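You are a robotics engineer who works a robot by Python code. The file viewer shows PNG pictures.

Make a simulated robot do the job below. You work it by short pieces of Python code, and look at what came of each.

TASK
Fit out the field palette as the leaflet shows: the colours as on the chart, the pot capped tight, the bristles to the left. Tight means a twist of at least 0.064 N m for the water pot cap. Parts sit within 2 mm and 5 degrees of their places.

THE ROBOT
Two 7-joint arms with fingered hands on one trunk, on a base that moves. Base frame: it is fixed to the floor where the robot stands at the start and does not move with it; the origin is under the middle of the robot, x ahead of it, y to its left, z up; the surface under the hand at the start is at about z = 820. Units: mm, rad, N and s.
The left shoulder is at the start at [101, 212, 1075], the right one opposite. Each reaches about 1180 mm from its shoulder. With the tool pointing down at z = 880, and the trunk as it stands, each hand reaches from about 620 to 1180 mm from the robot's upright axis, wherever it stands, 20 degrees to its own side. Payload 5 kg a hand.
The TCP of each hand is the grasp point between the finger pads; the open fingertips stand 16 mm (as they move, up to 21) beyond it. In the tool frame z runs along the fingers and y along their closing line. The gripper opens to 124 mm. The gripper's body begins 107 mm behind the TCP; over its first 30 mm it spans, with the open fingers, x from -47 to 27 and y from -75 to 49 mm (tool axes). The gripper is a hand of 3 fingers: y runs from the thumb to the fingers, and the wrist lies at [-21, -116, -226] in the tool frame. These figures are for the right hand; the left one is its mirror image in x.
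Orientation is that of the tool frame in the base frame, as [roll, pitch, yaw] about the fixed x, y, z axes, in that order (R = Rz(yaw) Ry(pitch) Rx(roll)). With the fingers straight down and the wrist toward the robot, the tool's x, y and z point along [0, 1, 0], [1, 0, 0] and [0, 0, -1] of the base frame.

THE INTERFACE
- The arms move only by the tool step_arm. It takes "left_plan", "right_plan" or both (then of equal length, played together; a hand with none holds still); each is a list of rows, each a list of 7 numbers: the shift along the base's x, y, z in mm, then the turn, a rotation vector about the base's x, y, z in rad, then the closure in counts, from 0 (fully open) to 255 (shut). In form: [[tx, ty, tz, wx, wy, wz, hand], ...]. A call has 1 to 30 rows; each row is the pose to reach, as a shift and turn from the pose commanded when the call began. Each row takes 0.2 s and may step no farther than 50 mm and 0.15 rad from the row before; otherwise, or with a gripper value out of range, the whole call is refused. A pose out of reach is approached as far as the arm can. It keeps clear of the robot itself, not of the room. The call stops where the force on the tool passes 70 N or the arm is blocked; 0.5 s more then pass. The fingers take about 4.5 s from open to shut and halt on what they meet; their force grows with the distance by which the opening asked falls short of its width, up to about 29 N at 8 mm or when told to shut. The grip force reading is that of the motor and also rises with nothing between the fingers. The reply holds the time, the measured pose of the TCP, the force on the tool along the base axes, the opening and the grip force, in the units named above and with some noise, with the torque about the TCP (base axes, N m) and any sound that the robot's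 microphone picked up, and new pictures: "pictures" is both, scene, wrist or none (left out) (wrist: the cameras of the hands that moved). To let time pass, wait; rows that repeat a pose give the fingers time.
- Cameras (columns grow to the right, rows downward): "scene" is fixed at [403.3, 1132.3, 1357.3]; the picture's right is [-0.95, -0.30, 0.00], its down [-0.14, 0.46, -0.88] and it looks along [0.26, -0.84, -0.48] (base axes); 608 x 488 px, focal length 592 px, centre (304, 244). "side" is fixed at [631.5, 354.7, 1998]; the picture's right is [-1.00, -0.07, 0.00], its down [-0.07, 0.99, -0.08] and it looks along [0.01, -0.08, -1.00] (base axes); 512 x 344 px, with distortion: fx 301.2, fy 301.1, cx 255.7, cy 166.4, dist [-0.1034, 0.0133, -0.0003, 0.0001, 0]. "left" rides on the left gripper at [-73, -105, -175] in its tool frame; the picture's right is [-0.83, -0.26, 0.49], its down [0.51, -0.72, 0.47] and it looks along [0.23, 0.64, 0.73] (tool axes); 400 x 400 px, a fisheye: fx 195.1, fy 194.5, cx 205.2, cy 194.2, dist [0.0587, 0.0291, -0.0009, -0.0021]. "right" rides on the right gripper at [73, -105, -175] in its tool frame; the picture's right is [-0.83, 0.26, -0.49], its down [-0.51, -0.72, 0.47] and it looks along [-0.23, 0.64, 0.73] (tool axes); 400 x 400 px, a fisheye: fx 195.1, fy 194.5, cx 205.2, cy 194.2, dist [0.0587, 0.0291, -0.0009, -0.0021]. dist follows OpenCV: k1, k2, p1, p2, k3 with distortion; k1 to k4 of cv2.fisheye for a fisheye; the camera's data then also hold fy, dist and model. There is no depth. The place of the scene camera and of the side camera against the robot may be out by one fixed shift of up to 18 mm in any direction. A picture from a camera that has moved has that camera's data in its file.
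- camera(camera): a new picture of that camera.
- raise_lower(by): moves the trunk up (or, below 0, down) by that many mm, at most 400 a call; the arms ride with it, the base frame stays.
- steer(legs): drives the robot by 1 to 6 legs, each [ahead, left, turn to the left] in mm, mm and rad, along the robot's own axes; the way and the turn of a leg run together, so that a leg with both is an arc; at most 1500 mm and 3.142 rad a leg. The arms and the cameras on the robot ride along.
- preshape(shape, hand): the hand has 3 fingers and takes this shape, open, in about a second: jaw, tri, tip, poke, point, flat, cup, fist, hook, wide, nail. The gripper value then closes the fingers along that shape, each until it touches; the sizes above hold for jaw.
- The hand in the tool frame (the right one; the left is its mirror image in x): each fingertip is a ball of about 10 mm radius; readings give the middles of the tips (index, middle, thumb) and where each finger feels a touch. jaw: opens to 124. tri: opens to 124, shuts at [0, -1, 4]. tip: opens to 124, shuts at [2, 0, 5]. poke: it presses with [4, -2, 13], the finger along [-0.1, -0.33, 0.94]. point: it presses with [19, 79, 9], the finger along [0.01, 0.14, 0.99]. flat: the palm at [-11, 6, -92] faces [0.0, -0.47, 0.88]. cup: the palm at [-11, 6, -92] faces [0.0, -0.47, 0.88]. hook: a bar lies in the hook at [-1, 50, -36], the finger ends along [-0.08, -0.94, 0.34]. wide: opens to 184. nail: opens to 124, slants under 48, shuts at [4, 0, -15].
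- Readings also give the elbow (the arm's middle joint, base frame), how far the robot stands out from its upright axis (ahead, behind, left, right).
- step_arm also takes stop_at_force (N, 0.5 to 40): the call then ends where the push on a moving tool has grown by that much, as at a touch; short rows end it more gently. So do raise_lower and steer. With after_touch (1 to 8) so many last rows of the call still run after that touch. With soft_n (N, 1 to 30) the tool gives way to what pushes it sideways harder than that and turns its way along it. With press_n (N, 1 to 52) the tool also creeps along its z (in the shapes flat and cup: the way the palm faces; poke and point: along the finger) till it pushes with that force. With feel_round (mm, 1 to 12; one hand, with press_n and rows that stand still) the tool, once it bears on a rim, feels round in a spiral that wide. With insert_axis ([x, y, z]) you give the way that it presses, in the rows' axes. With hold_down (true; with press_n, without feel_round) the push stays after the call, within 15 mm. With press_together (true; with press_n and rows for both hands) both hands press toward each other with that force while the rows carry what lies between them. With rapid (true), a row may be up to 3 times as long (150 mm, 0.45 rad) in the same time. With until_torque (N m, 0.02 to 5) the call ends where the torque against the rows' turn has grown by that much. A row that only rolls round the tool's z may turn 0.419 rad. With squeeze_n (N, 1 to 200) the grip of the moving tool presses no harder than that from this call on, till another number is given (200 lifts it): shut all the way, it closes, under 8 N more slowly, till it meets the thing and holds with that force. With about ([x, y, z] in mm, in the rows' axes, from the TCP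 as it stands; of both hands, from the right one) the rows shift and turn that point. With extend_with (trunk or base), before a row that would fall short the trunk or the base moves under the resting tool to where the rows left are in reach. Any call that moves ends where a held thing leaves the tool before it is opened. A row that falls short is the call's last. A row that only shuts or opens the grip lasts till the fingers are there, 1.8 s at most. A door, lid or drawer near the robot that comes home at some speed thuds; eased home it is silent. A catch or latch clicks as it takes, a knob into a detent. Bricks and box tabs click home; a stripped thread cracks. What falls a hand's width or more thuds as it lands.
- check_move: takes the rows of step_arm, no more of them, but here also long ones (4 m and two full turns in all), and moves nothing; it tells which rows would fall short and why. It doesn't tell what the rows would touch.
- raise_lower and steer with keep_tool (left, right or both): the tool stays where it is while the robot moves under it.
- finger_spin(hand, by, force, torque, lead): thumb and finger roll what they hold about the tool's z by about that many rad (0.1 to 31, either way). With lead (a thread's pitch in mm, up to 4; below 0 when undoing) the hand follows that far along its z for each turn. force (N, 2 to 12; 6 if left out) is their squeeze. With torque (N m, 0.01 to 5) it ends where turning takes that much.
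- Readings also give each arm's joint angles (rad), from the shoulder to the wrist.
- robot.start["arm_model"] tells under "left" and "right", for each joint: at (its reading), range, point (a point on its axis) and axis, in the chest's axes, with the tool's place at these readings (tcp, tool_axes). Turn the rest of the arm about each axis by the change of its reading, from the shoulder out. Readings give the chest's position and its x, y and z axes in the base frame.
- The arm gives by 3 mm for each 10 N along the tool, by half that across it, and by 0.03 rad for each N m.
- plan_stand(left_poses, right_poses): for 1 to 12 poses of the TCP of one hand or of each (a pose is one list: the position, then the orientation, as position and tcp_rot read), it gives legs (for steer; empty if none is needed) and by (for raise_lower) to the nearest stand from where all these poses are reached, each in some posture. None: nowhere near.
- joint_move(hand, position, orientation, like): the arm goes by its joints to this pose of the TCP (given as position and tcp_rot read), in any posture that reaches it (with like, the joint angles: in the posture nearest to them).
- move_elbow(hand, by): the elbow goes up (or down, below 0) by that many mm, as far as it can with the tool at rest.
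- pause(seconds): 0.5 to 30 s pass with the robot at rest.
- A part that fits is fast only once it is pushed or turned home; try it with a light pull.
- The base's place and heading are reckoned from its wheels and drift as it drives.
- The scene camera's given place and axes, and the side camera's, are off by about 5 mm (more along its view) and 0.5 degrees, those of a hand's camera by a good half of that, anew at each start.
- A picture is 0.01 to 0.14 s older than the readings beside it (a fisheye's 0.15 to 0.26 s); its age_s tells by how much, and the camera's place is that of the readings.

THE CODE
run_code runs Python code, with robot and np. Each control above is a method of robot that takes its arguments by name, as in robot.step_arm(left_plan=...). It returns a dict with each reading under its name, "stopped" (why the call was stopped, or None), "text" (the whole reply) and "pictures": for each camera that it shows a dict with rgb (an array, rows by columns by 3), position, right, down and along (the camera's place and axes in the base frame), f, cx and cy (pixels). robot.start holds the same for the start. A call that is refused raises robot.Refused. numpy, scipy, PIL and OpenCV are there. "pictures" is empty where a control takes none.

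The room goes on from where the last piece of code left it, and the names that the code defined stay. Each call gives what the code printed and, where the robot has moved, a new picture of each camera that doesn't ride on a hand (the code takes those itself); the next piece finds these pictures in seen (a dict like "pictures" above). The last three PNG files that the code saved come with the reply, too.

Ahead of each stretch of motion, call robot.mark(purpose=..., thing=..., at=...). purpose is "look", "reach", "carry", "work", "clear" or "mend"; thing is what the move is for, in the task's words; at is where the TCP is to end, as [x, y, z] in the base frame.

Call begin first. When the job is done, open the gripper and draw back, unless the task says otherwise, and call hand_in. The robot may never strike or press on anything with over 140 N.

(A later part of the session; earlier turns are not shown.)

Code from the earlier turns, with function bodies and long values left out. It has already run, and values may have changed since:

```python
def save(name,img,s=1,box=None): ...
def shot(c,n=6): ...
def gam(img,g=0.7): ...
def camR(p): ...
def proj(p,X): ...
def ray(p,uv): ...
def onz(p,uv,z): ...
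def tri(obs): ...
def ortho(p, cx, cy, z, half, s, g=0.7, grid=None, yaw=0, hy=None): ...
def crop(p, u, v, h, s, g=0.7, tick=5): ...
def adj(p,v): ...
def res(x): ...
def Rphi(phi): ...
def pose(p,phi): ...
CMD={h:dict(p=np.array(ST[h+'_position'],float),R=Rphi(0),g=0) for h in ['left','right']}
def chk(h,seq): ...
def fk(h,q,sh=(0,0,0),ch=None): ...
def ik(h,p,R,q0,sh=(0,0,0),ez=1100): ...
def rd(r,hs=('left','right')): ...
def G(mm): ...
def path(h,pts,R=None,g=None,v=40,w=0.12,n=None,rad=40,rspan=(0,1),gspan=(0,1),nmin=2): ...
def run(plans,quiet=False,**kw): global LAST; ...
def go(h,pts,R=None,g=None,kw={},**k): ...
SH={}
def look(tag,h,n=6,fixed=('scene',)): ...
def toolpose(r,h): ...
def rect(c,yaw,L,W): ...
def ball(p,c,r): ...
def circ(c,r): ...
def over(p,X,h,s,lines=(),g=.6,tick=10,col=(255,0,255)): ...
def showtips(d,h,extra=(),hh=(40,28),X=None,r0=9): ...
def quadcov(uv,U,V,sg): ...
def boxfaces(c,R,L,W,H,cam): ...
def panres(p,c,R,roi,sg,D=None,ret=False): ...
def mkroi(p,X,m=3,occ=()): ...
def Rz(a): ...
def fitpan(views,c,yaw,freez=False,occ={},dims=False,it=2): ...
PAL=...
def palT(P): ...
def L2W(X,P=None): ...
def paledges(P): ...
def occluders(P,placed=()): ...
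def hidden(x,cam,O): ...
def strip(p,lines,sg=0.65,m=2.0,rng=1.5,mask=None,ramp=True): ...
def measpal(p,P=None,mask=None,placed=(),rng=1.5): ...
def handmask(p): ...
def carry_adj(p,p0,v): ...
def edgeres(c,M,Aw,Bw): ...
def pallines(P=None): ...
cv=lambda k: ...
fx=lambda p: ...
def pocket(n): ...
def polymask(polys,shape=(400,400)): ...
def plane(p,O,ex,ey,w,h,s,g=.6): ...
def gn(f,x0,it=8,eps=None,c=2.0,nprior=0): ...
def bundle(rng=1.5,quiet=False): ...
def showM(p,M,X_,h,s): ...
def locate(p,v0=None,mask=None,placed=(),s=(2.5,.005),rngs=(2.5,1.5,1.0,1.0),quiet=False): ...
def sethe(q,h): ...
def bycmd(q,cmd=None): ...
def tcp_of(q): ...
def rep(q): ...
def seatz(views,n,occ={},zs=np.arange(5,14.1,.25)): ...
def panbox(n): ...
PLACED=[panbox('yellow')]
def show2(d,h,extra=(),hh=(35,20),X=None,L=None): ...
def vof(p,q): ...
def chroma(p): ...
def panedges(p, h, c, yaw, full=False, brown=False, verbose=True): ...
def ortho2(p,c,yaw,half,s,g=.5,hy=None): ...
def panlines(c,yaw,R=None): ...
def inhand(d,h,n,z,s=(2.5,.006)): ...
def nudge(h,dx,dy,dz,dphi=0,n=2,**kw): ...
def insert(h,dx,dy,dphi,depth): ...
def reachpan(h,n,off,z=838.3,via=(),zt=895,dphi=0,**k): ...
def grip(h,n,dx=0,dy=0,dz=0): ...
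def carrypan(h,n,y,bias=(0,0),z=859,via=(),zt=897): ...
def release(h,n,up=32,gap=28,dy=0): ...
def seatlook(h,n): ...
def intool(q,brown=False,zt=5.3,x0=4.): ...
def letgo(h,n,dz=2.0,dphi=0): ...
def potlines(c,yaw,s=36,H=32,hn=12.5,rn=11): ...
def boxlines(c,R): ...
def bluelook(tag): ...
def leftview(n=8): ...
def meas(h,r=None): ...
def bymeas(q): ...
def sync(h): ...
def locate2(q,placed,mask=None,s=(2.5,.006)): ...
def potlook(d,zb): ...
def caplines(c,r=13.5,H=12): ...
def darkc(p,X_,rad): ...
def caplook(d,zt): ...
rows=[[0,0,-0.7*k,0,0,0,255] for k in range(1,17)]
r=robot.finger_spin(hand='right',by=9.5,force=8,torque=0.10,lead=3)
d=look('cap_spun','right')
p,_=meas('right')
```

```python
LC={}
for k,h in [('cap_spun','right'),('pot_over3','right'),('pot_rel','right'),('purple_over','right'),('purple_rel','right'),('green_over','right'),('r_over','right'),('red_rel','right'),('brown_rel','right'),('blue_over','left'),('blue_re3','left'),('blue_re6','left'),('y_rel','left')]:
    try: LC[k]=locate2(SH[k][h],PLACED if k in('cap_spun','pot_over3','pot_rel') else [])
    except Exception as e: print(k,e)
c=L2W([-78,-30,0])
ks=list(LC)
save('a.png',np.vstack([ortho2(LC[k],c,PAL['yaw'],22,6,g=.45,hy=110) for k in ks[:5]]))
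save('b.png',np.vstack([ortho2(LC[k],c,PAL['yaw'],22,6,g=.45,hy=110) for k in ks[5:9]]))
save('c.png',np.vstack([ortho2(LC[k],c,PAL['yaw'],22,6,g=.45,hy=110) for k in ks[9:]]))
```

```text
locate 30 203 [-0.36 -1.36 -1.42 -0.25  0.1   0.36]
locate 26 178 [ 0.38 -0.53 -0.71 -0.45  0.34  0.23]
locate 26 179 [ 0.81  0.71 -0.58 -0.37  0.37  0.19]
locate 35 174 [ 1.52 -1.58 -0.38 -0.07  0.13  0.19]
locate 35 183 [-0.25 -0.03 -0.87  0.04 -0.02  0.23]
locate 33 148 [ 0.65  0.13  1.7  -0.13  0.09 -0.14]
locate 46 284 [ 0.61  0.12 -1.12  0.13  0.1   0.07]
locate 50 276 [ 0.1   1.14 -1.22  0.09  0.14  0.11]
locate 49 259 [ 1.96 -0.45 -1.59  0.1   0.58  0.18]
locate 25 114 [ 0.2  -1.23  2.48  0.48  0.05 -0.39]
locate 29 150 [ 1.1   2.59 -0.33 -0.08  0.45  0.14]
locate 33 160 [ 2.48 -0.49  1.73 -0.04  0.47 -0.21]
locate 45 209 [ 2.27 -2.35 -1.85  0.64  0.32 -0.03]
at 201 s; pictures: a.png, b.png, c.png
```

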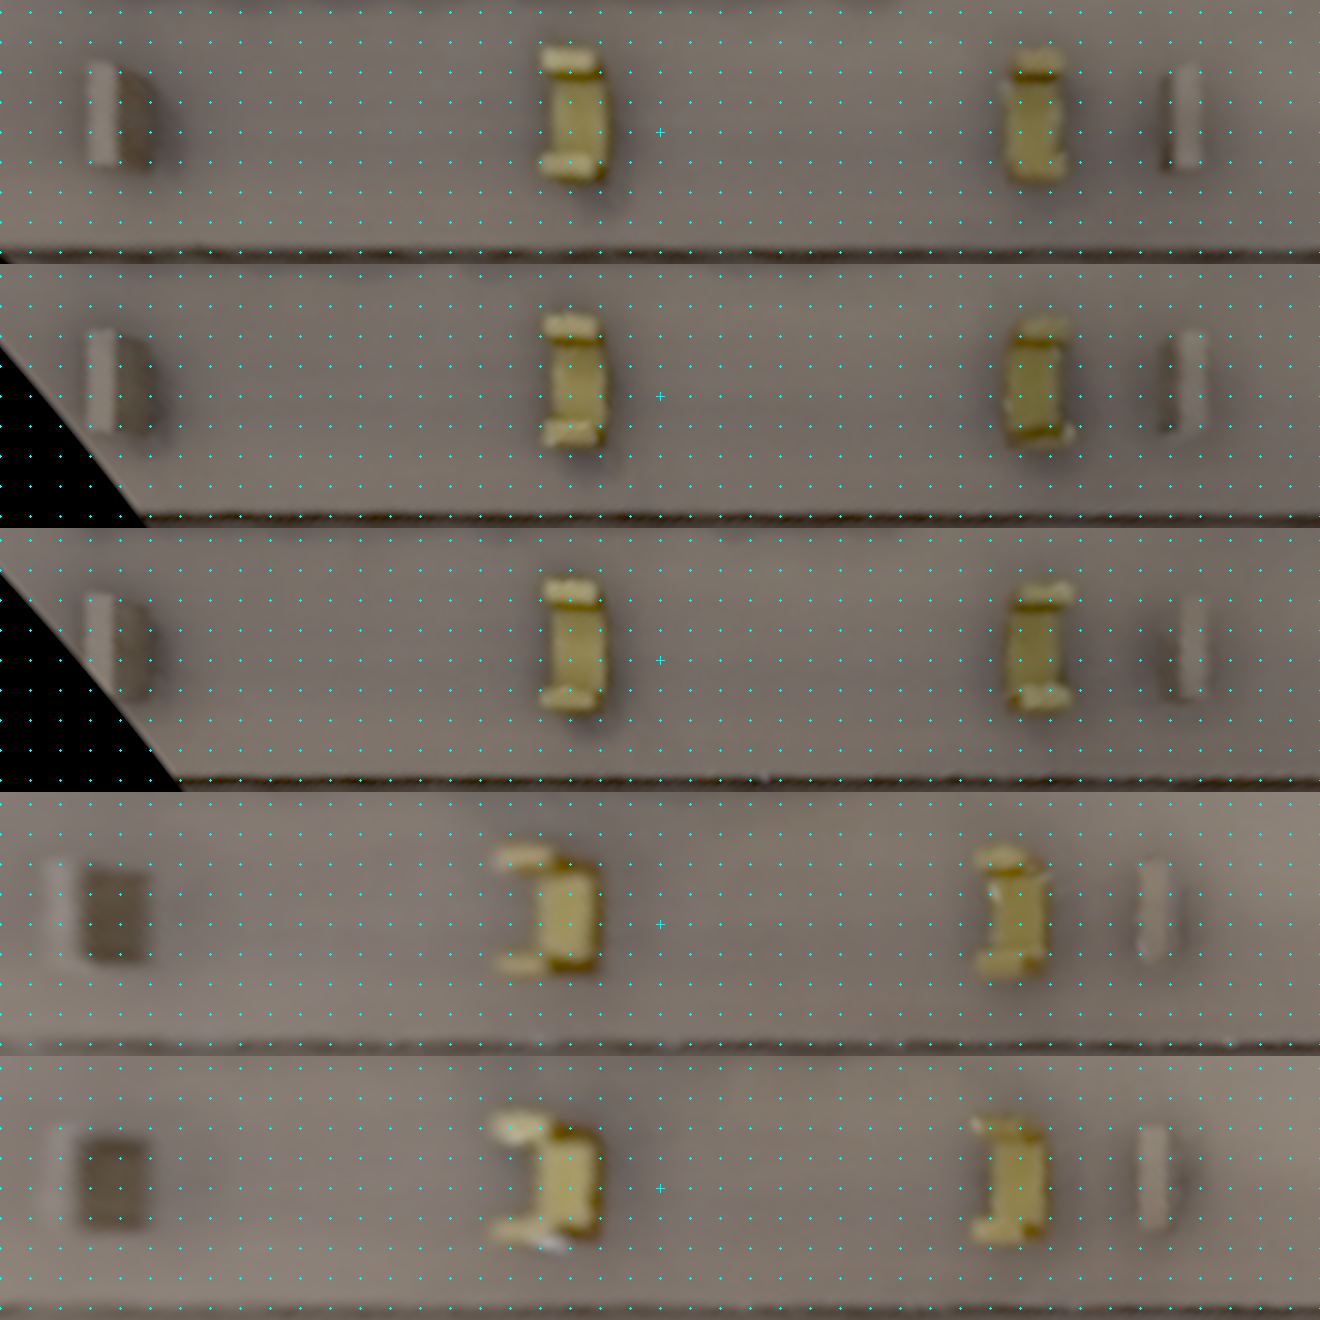

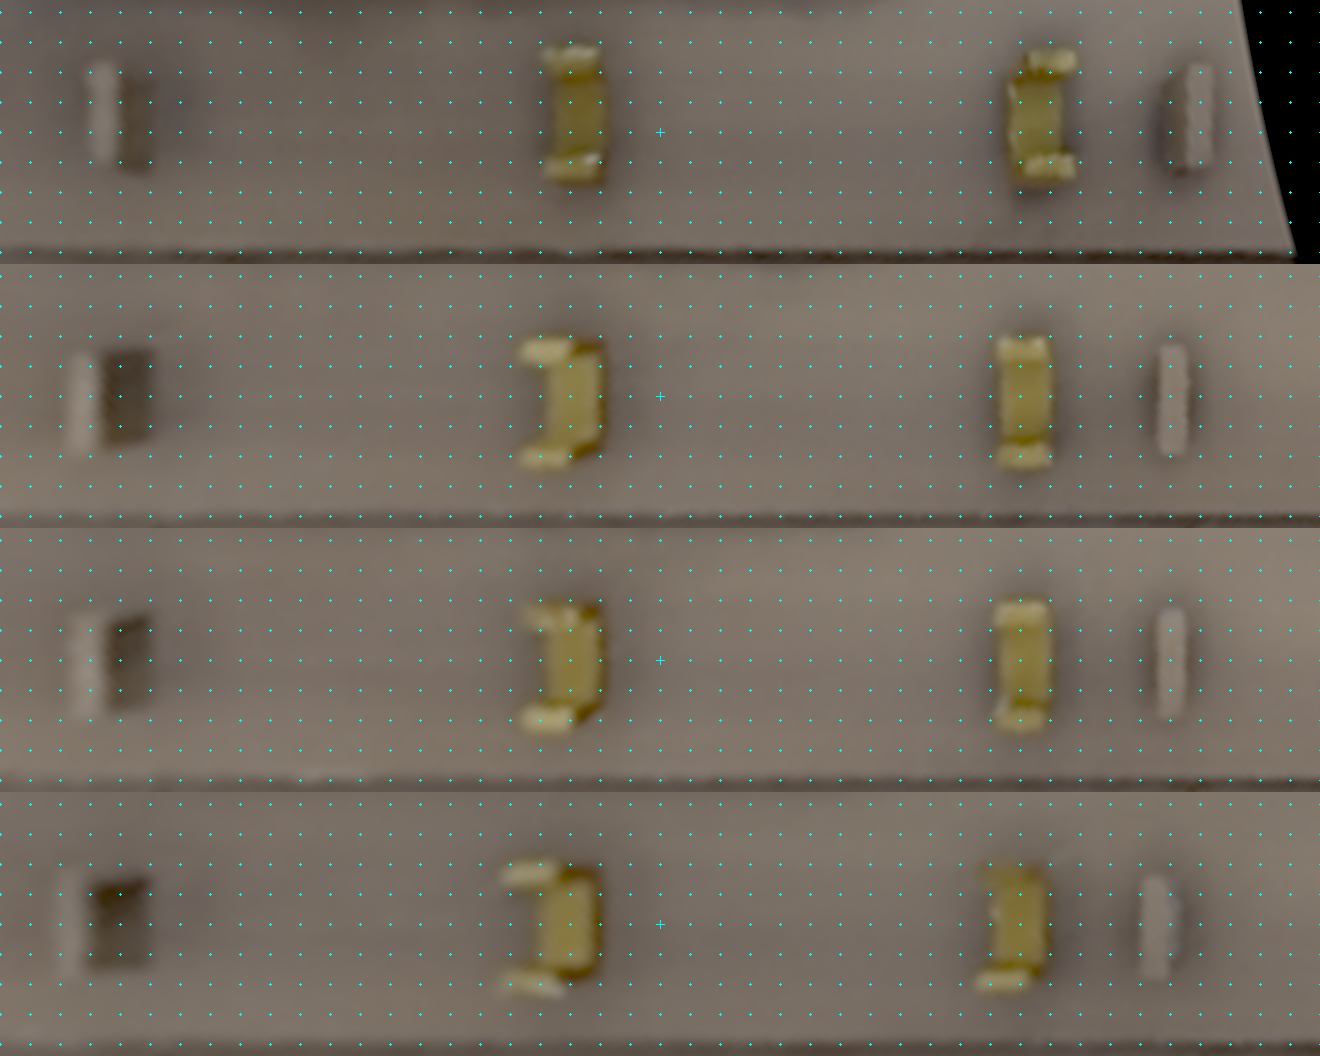

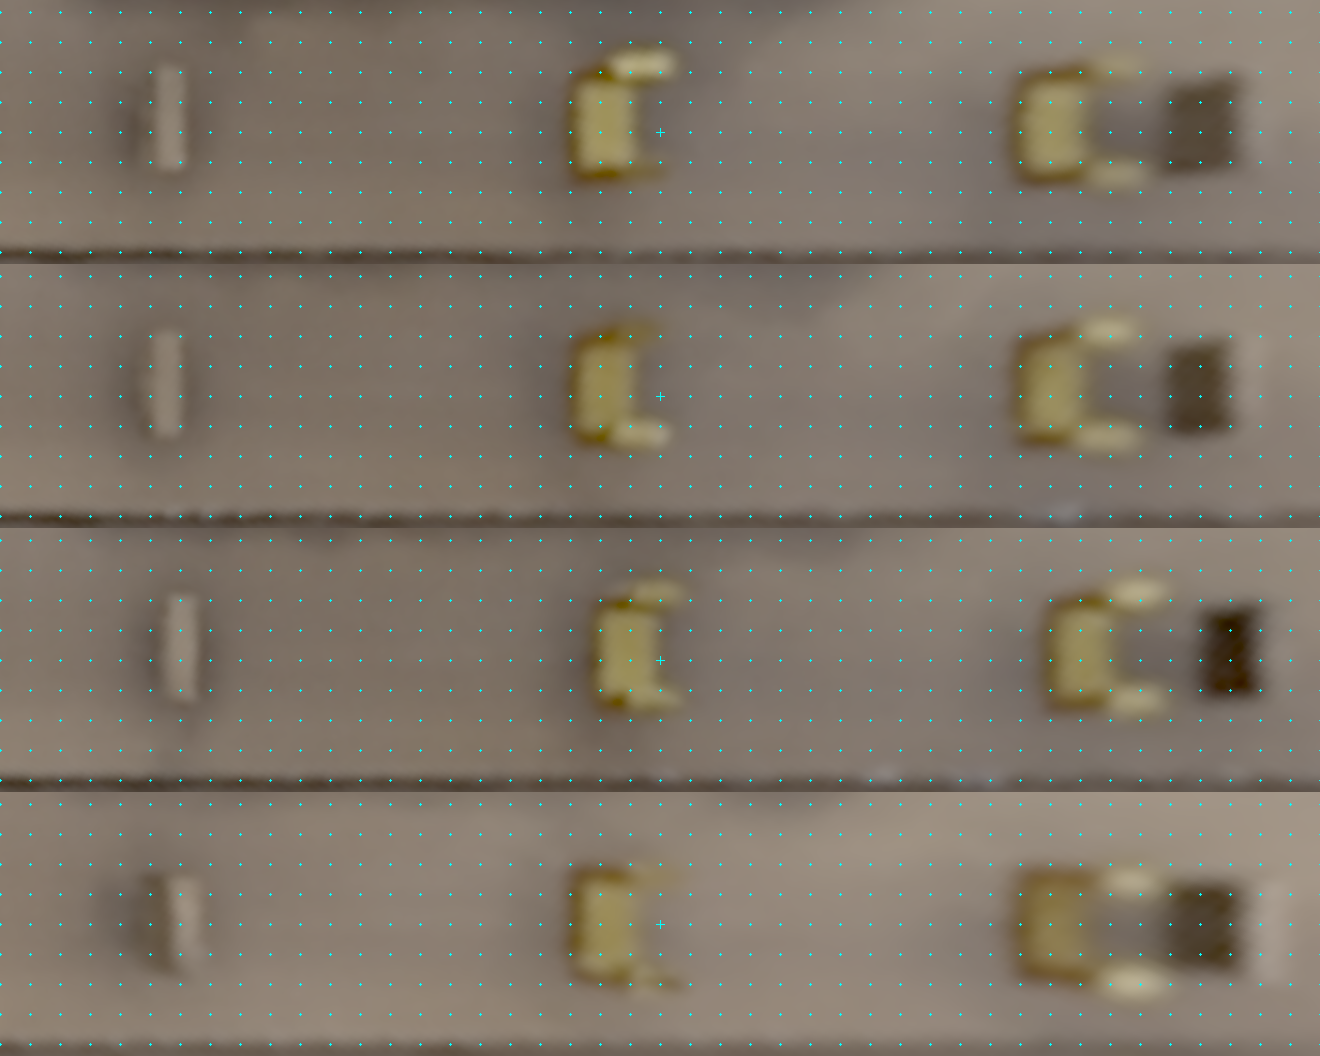

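```python
c=np.array([730,-94,841.5])
ims=[]
for k in ['pot_down','pot_grip','purple_down','brown_down','r_high','green_down','brown_over','purple_over']:
    q=LC[k] if k in LC else bymeas(SH[k]['right'])
    ims.append(ortho2(q,c,0,25,6,g=.45,hy=110))
save('a.png',np.vstack(ims[:4])); save('b.png',np.vstack(ims[4:]))
save('c.png',np.vstack([ortho2(cv(k),c,0,25,6,g=.45,hy=110) for k in ['r0','r1','r2','sd']]))
print({k:np.round(cv(k)['position']) for k in ['r0','r1','r2']})
```

```text
{'r0': array([ 721.,   -4., 1214.]), 'r1': array([ 964.,  -99., 1116.]), 'r2': array([ 667.,  136., 1038.])}
at 201 s; pictures: a.png, b.png, c.png
```

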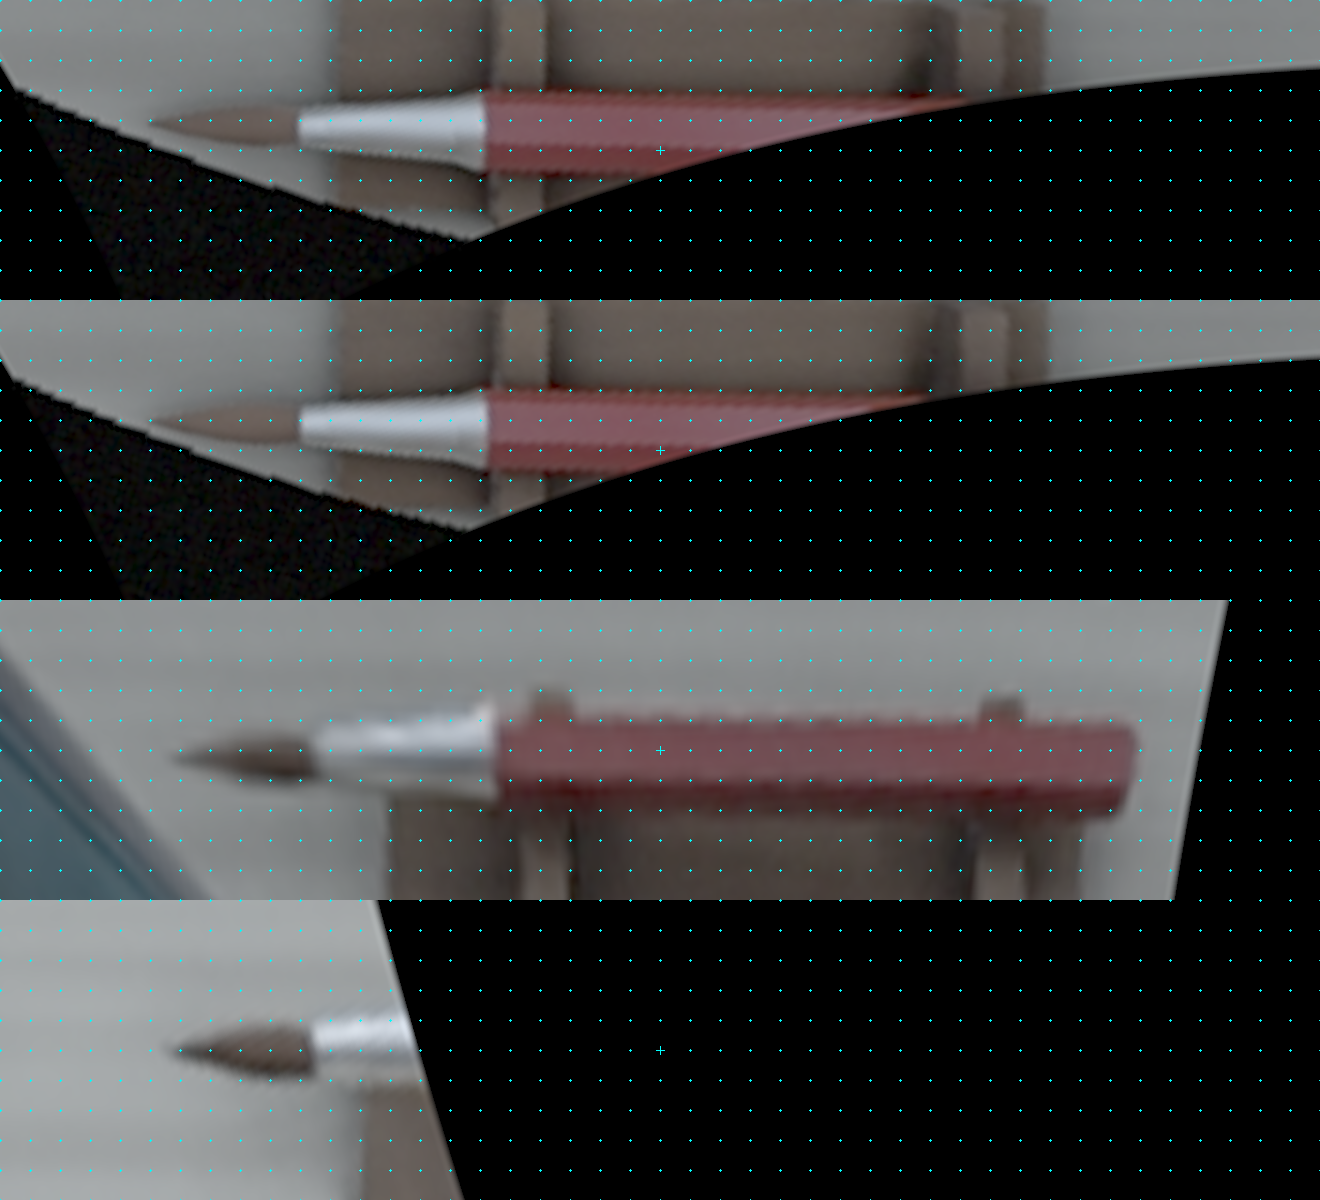

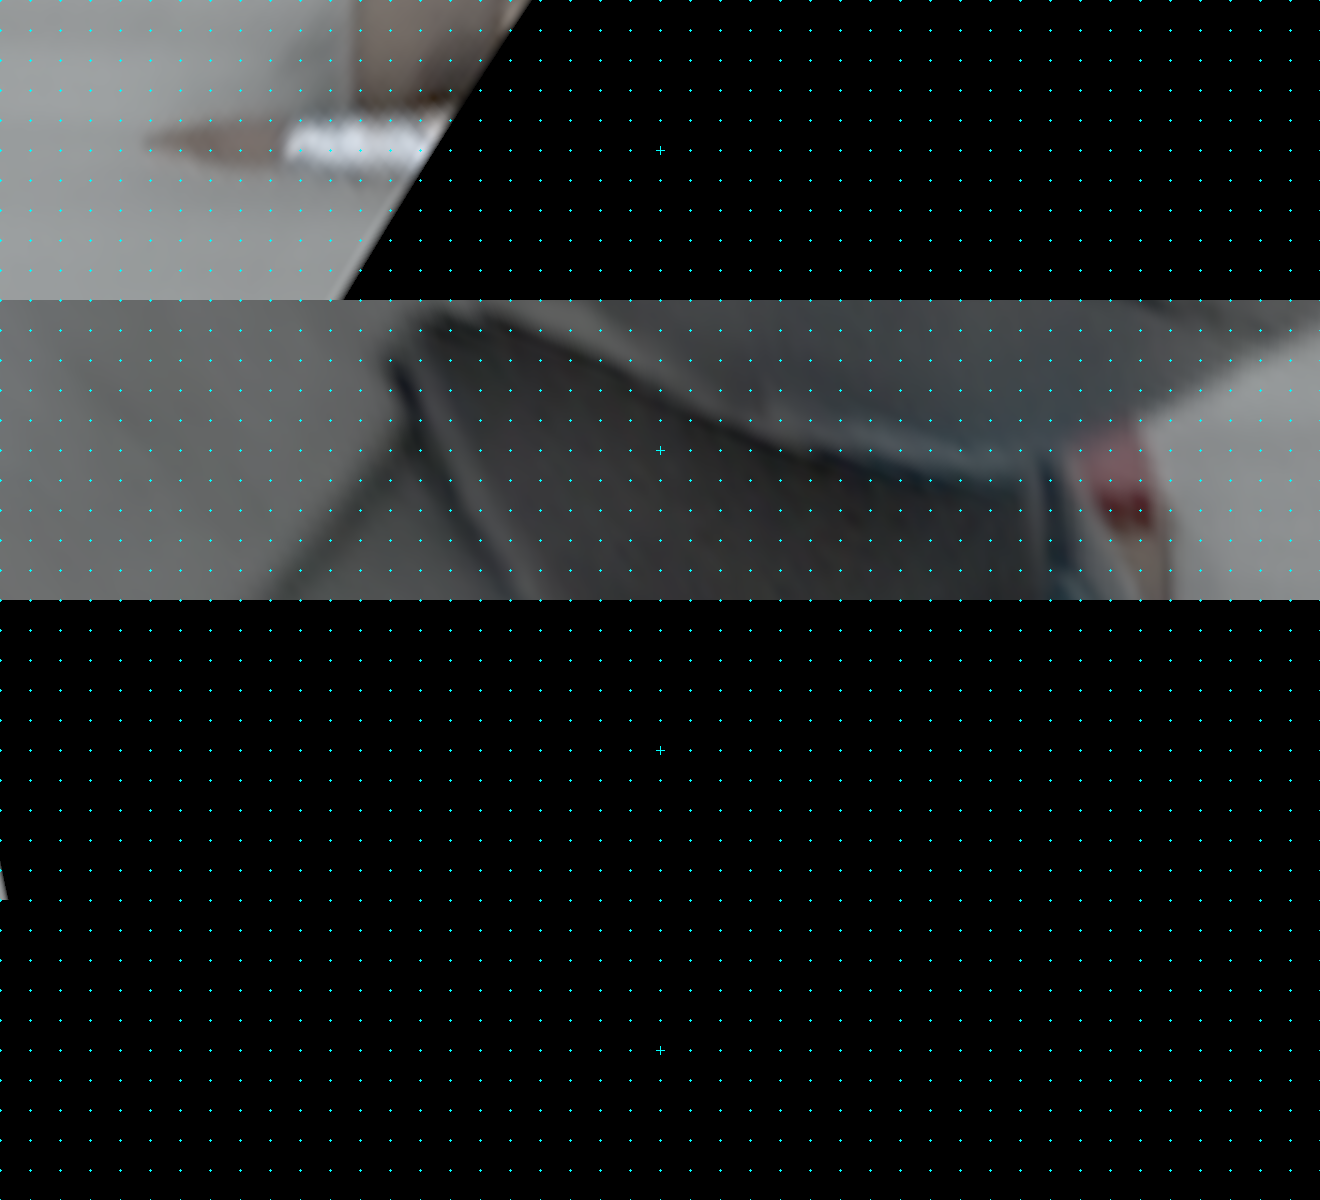

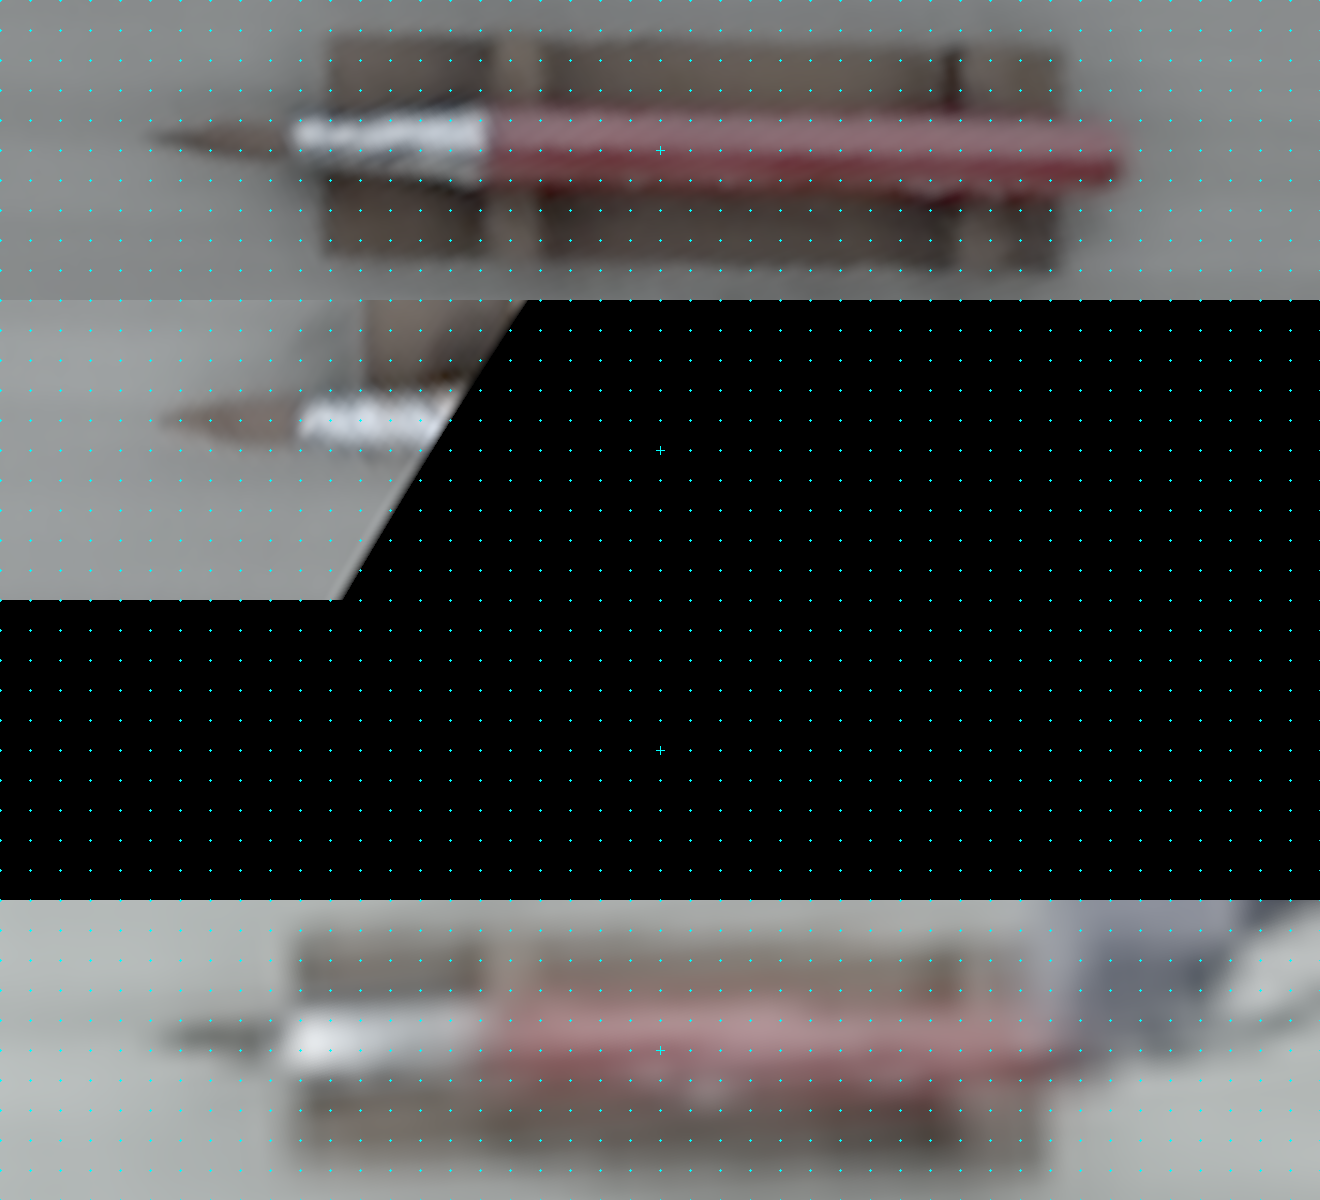

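```python
robot.mark(purpose='reach',thing='brush',at=[733,-108,846])
CMD['right']['R']=Rphi(5.); CMD['right']['g']=G(35)
r=go('right',[[720,116,925],[733,-108,915],[733,-108,885]],-1,g=G(50),gspan=(0,.7))
r=robot.preshape(shape='jaw',hand='right'); LAST=r; CMD['right']['g']=0.; rd(r,['right'])
d=look('br_hover','right')
q=bymeas(d['right'])
c=np.array([732,-94,838.5])
save('a.png',np.vstack([ortho2(q,c,0,25,6,g=.45,hy=110),ortho2(bycmd(d['right']),c,0,25,6,g=.45,hy=110),ortho2(bymeas(SH['pot_grip']['right']),c,0,25,6,g=.45,hy=110),ortho2(bymeas(SH['purple_grip']['right']),c,0,25,6,g=.45,hy=110)]))
save('b.png',gam(d['right']['rgb'],.5),2.5)
```

```text
cmd [ 733. -108.  885.] fk [ 732.51 -108.2   886.06] chest [183.6, 1.8, 1090.5] elbow [523.2, -562.8, 1119.2]
t 203.1 stopped: None
right [731.9, -109.9, 886.3] [3.14, 0.005, 1.557] F [0.3, -0.2, 0.7] T [0.01, 0.02, -0.01] gap 48.4 gf 0.1 tips [[1.0, 34.7, 4.7], [-12.4, -4.5, -56.5], [0.0, -34.8, 3.5]] q [2.346, 0.895, -1.635, 2.342, 1.016, -1.484, 1.494]
   right joints allow a turn about the tool's z of : [1.571, -4.363]
t 204.0 stopped: None
right [732.0, -109.7, 886.0] [3.141, 0.005, 1.557] F [0.6, 0.8, 0.0] T [-0.02, 0.02, 0.03] gap 117.7 gf 0.0 tips [[8.8, 70.9, 4.1], [-16.0, 64.0, 5.5], [-0.2, -70.8, 4.1]] q [2.346, 0.895, -1.635, 2.342, 1.014, -1.484, 1.496]
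at 204 s; pictures: scene, side, a.png, b.png
```

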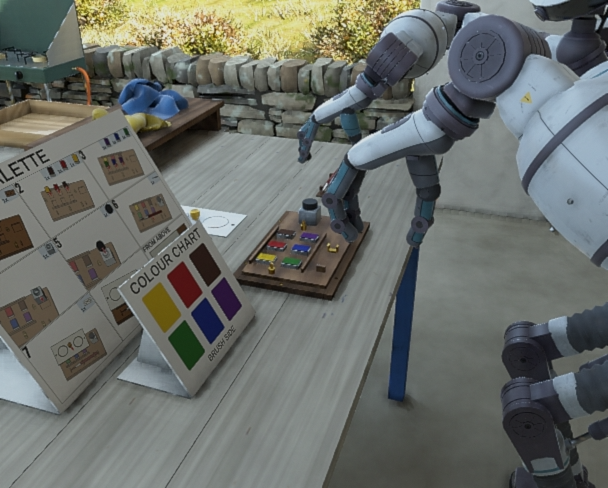

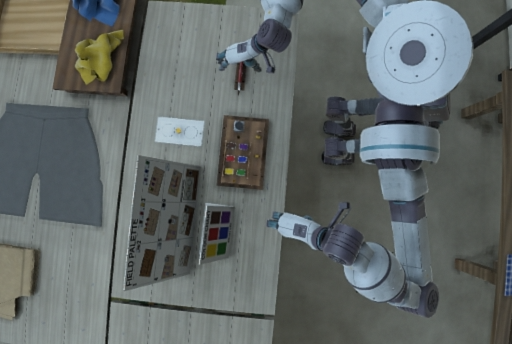

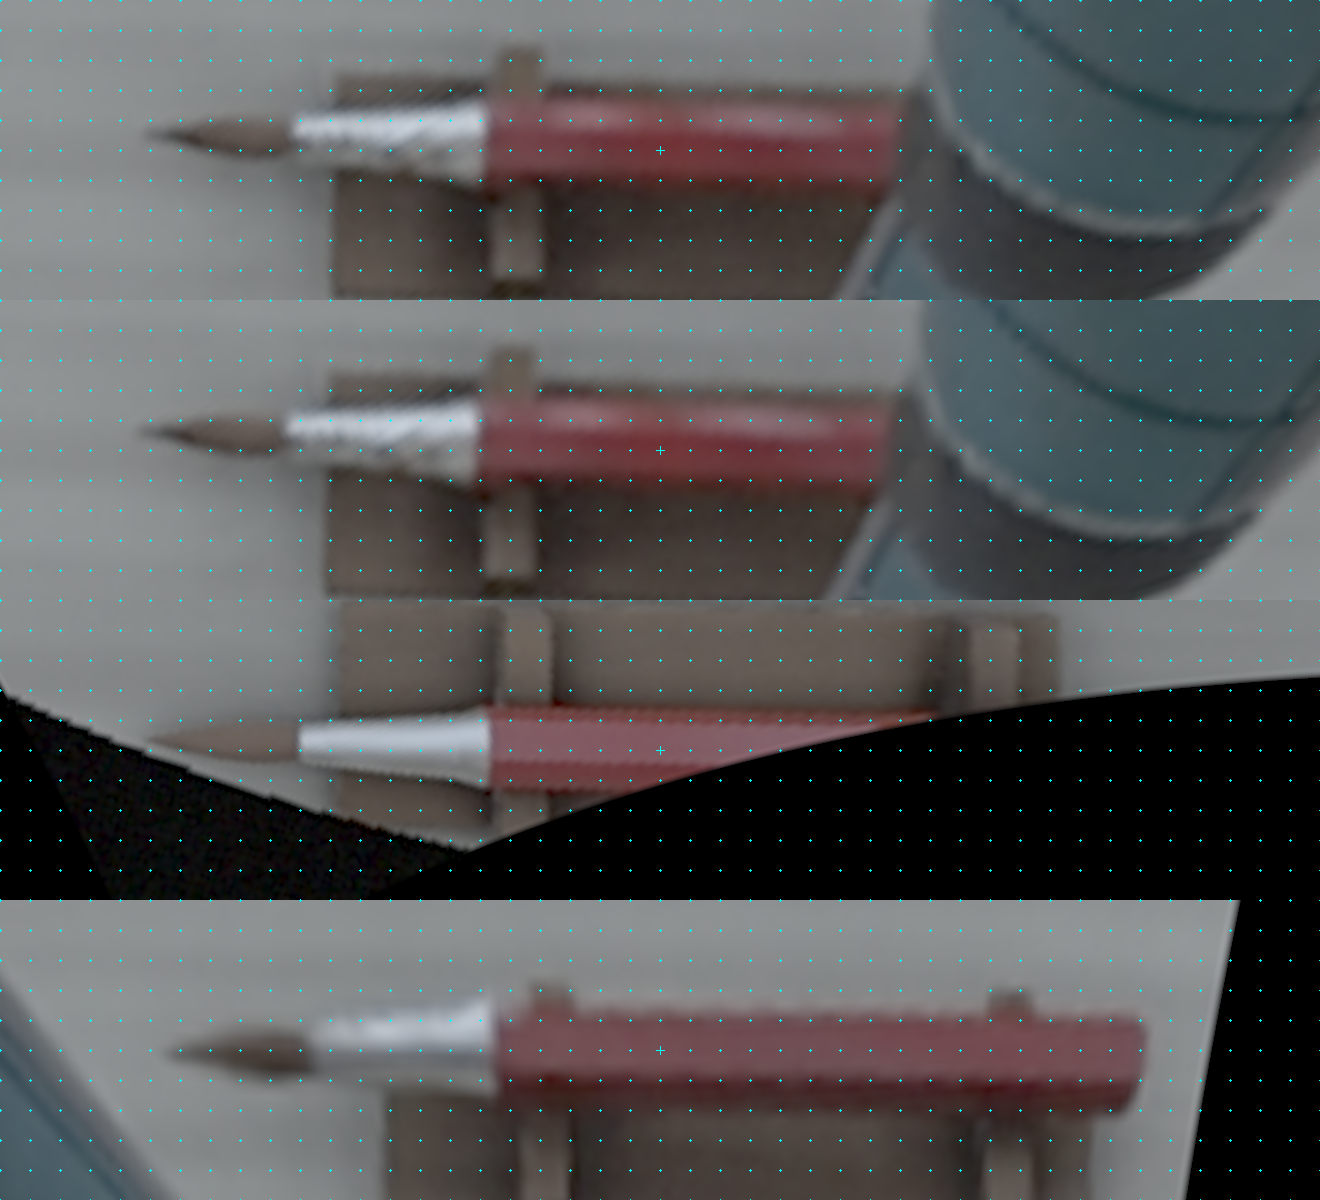

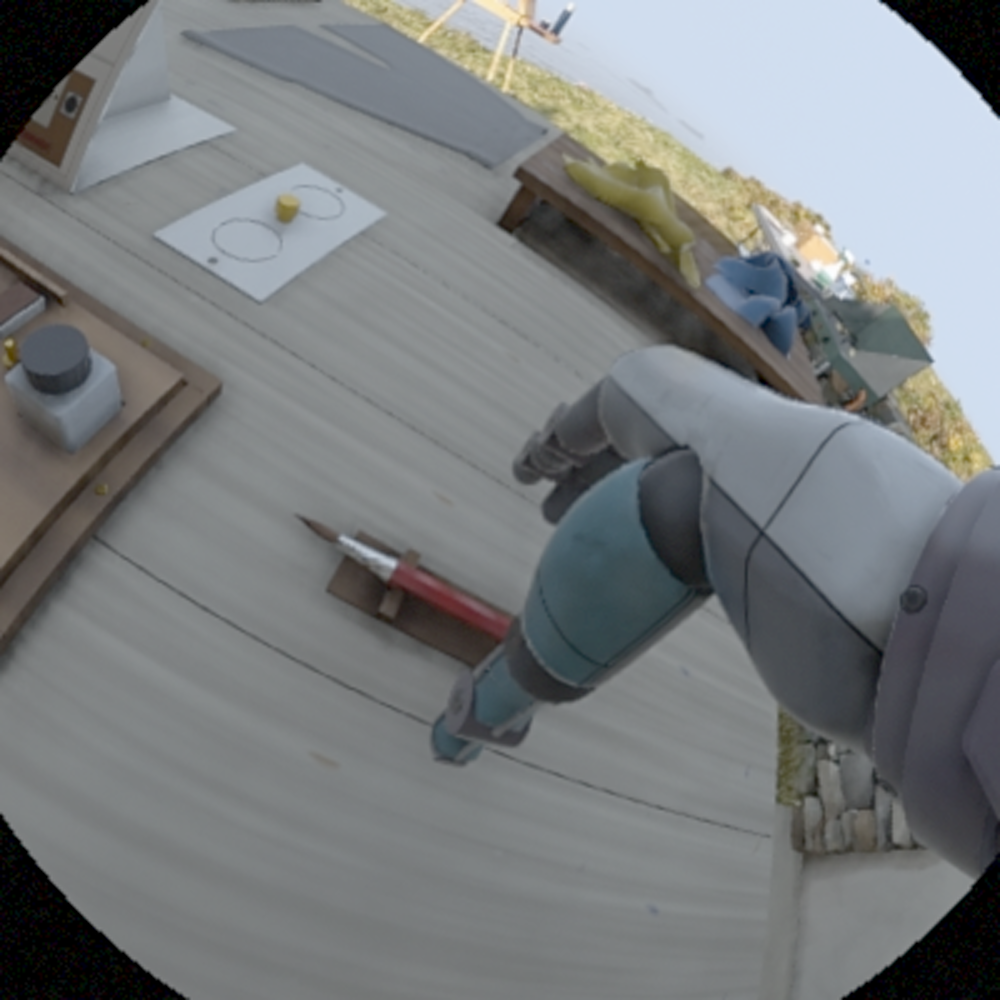

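```python
r=go('right',[[733.6,-108,845.8]],-1.3,g=G(26),gspan=(0,.9))
d=look('br_down','right')
q=bymeas(d['right']); print(meas('right')[0])
c=np.array([732,-94,838.5])
save('a.png',np.vstack([ortho2(q,c,0,40,6,g=.45,hy=110),ortho2(bycmd(d['right']),c,0,40,6,g=.45,hy=110)]))
sc=fx(d['scene'])
save('b.png',np.hstack([over(sc,np.array([733,-108,845]),35,9,tick=0),over(leftview(),np.array([733,-108,845]),21,15,tick=0)]))
```

```text
cmd [ 733.6 -108.   845.8] fk [ 733.05 -108.42  844.98] chest [182.3, 1.9, 1091.9] elbow [529.1, -560.4, 1099.9]
t 208.2 stopped: None
right [734.1, -109.7, 845.5] [3.138, 0.005, 1.548] F [0.9, -0.2, 0.7] T [-0.02, -0.03, 0.0] gap 25.6 gf 0.2 tips [[8.3, 21.8, 4.3], [-16.5, 21.6, 4.4], [1.4, -23.7, 3.8]] q [2.281, 0.89, -1.677, 2.34, 0.922, -1.463, 1.529]
   right joints allow a turn about the tool's z of : [1.396, -4.363]
[ 733.58 -109.06  845.24]
at 208 s; pictures: scene, side, a.png, b.png
```

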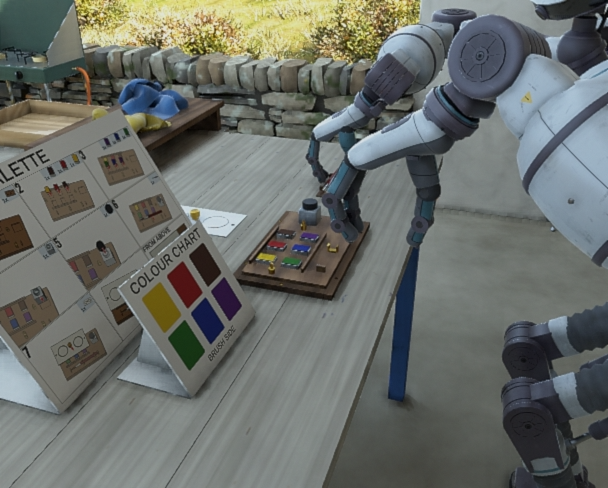

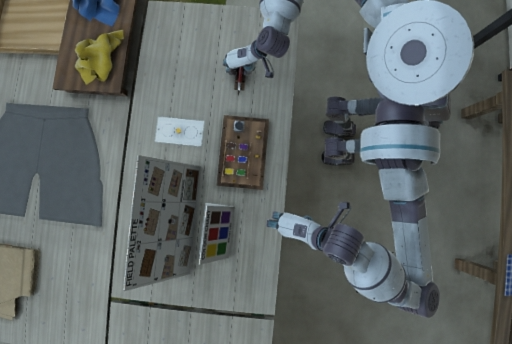

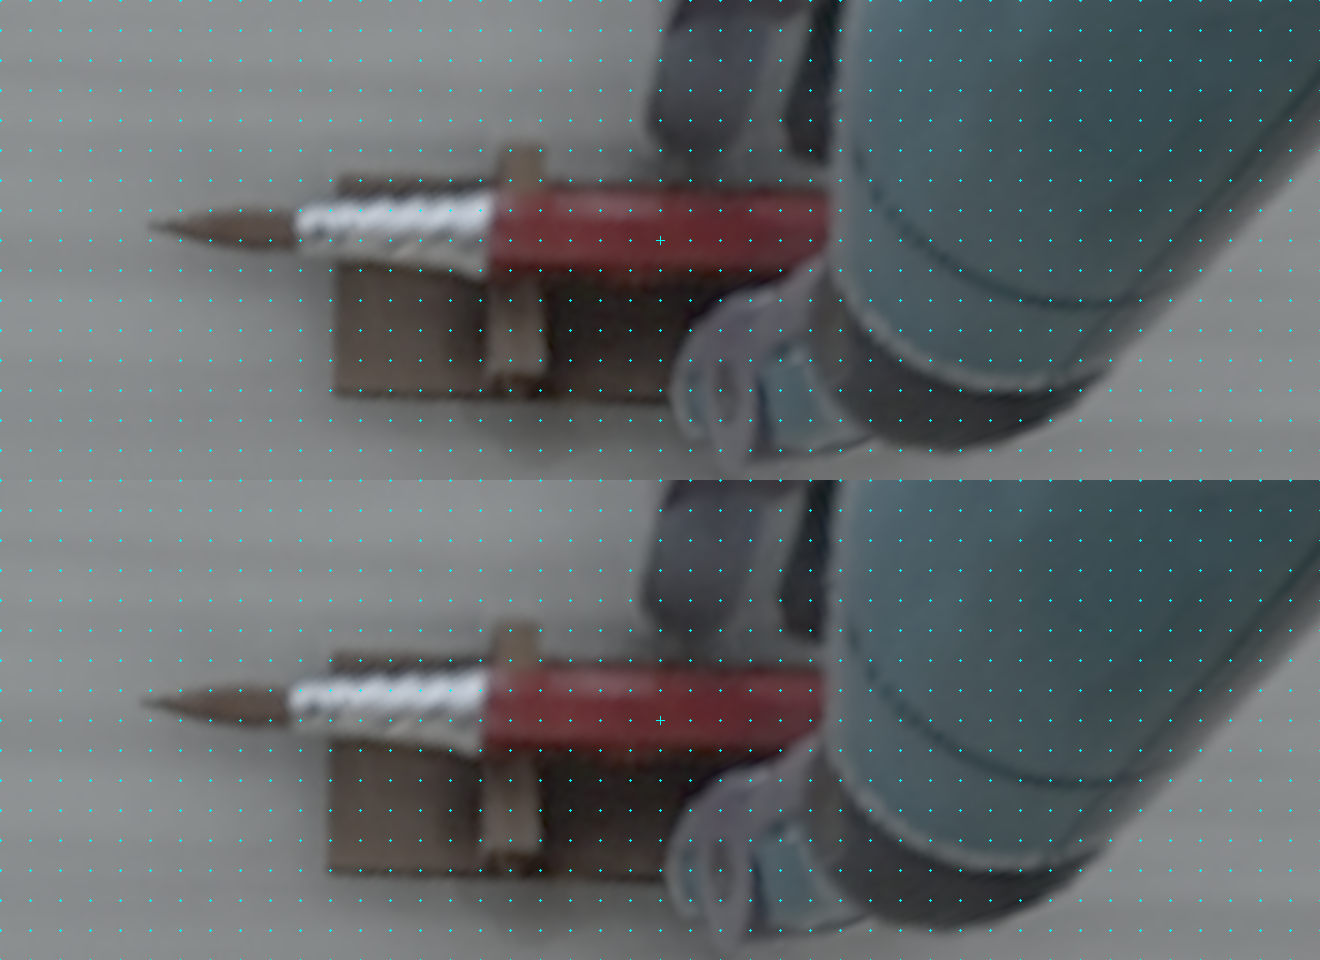

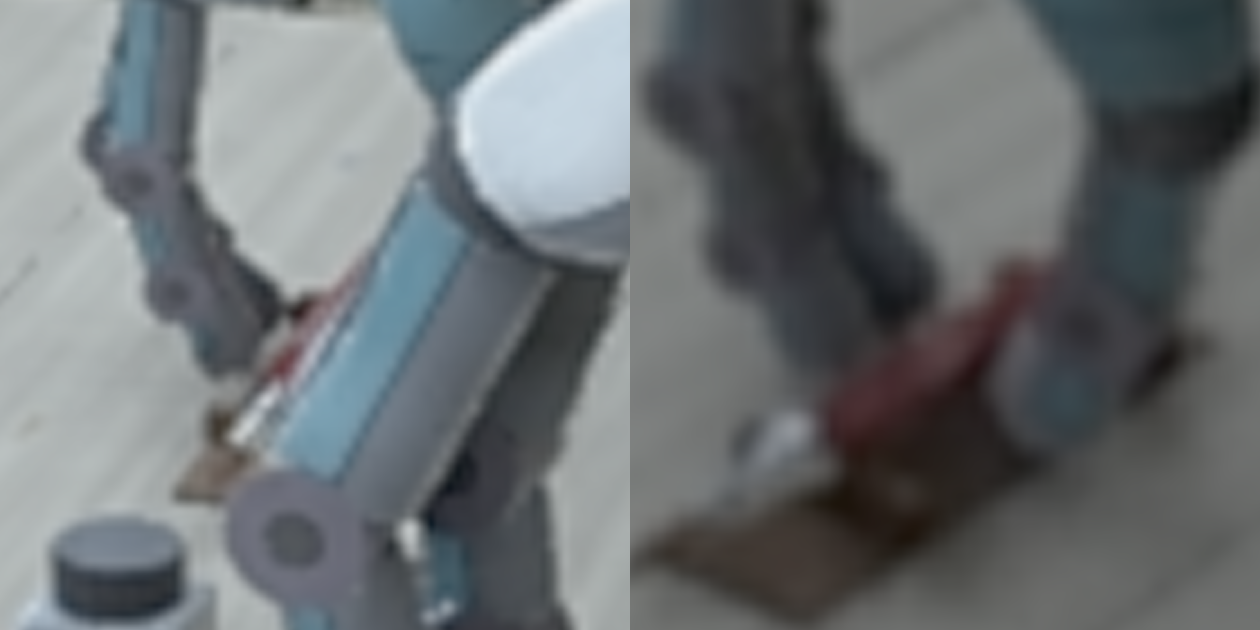

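```python
r=run({'right':[[0,0,0,0,0,0,255]]},squeeze_n=12)
d=look('br_grip','right')
q=bymeas(d['right']); print(meas('right')[0])
save('a.png',np.vstack([ortho2(q,c,0,40,6,g=.45,hy=110),ortho2(bycmd(d['right']),c,0,40,6,g=.45,hy=110)]))
sc=fx(d['scene'])
save('b.png',np.hstack([over(sc,np.array([733,-108,845]),35,9,tick=0),over(leftview(),np.array([733,-108,845]),21,15,tick=0)]))
```

```text
cmd [ 733.6 -108.   845.8] fk [ 733.42 -108.42  846.05] chest [182.2, 1.9, 1091.9] elbow [529.1, -560.4, 1099.9]
t 209.7 stopped: None
right [734.1, -109.7, 845.7] [3.138, 0.005, 1.548] F [0.7, -0.9, 1.2] T [0.0, 0.0, -0.03] gap 8.3 gf 12.4 tips [[8.8, 11.4, 4.4], [-16.0, 12.4, 5.7], [0.3, -15.9, 3.3]] q [2.283, 0.89, -1.677, 2.34, 0.922, -1.463, 1.529]
   left_mean force : [-0.05, -0.19, 0.13]
   right_mean force : [-0.09, 0.14, 0.23]
   right_touch : [[9.0, 3.7, 5.8], [-16.5, 5.4, 5.7], [-0.3, -8.3, 5.5]]
   right joints allow a turn about the tool's z of : [1.396, -4.363]
[ 733.76 -109.06  845.87]
at 210 s; pictures: scene, side, a.png, b.png
```

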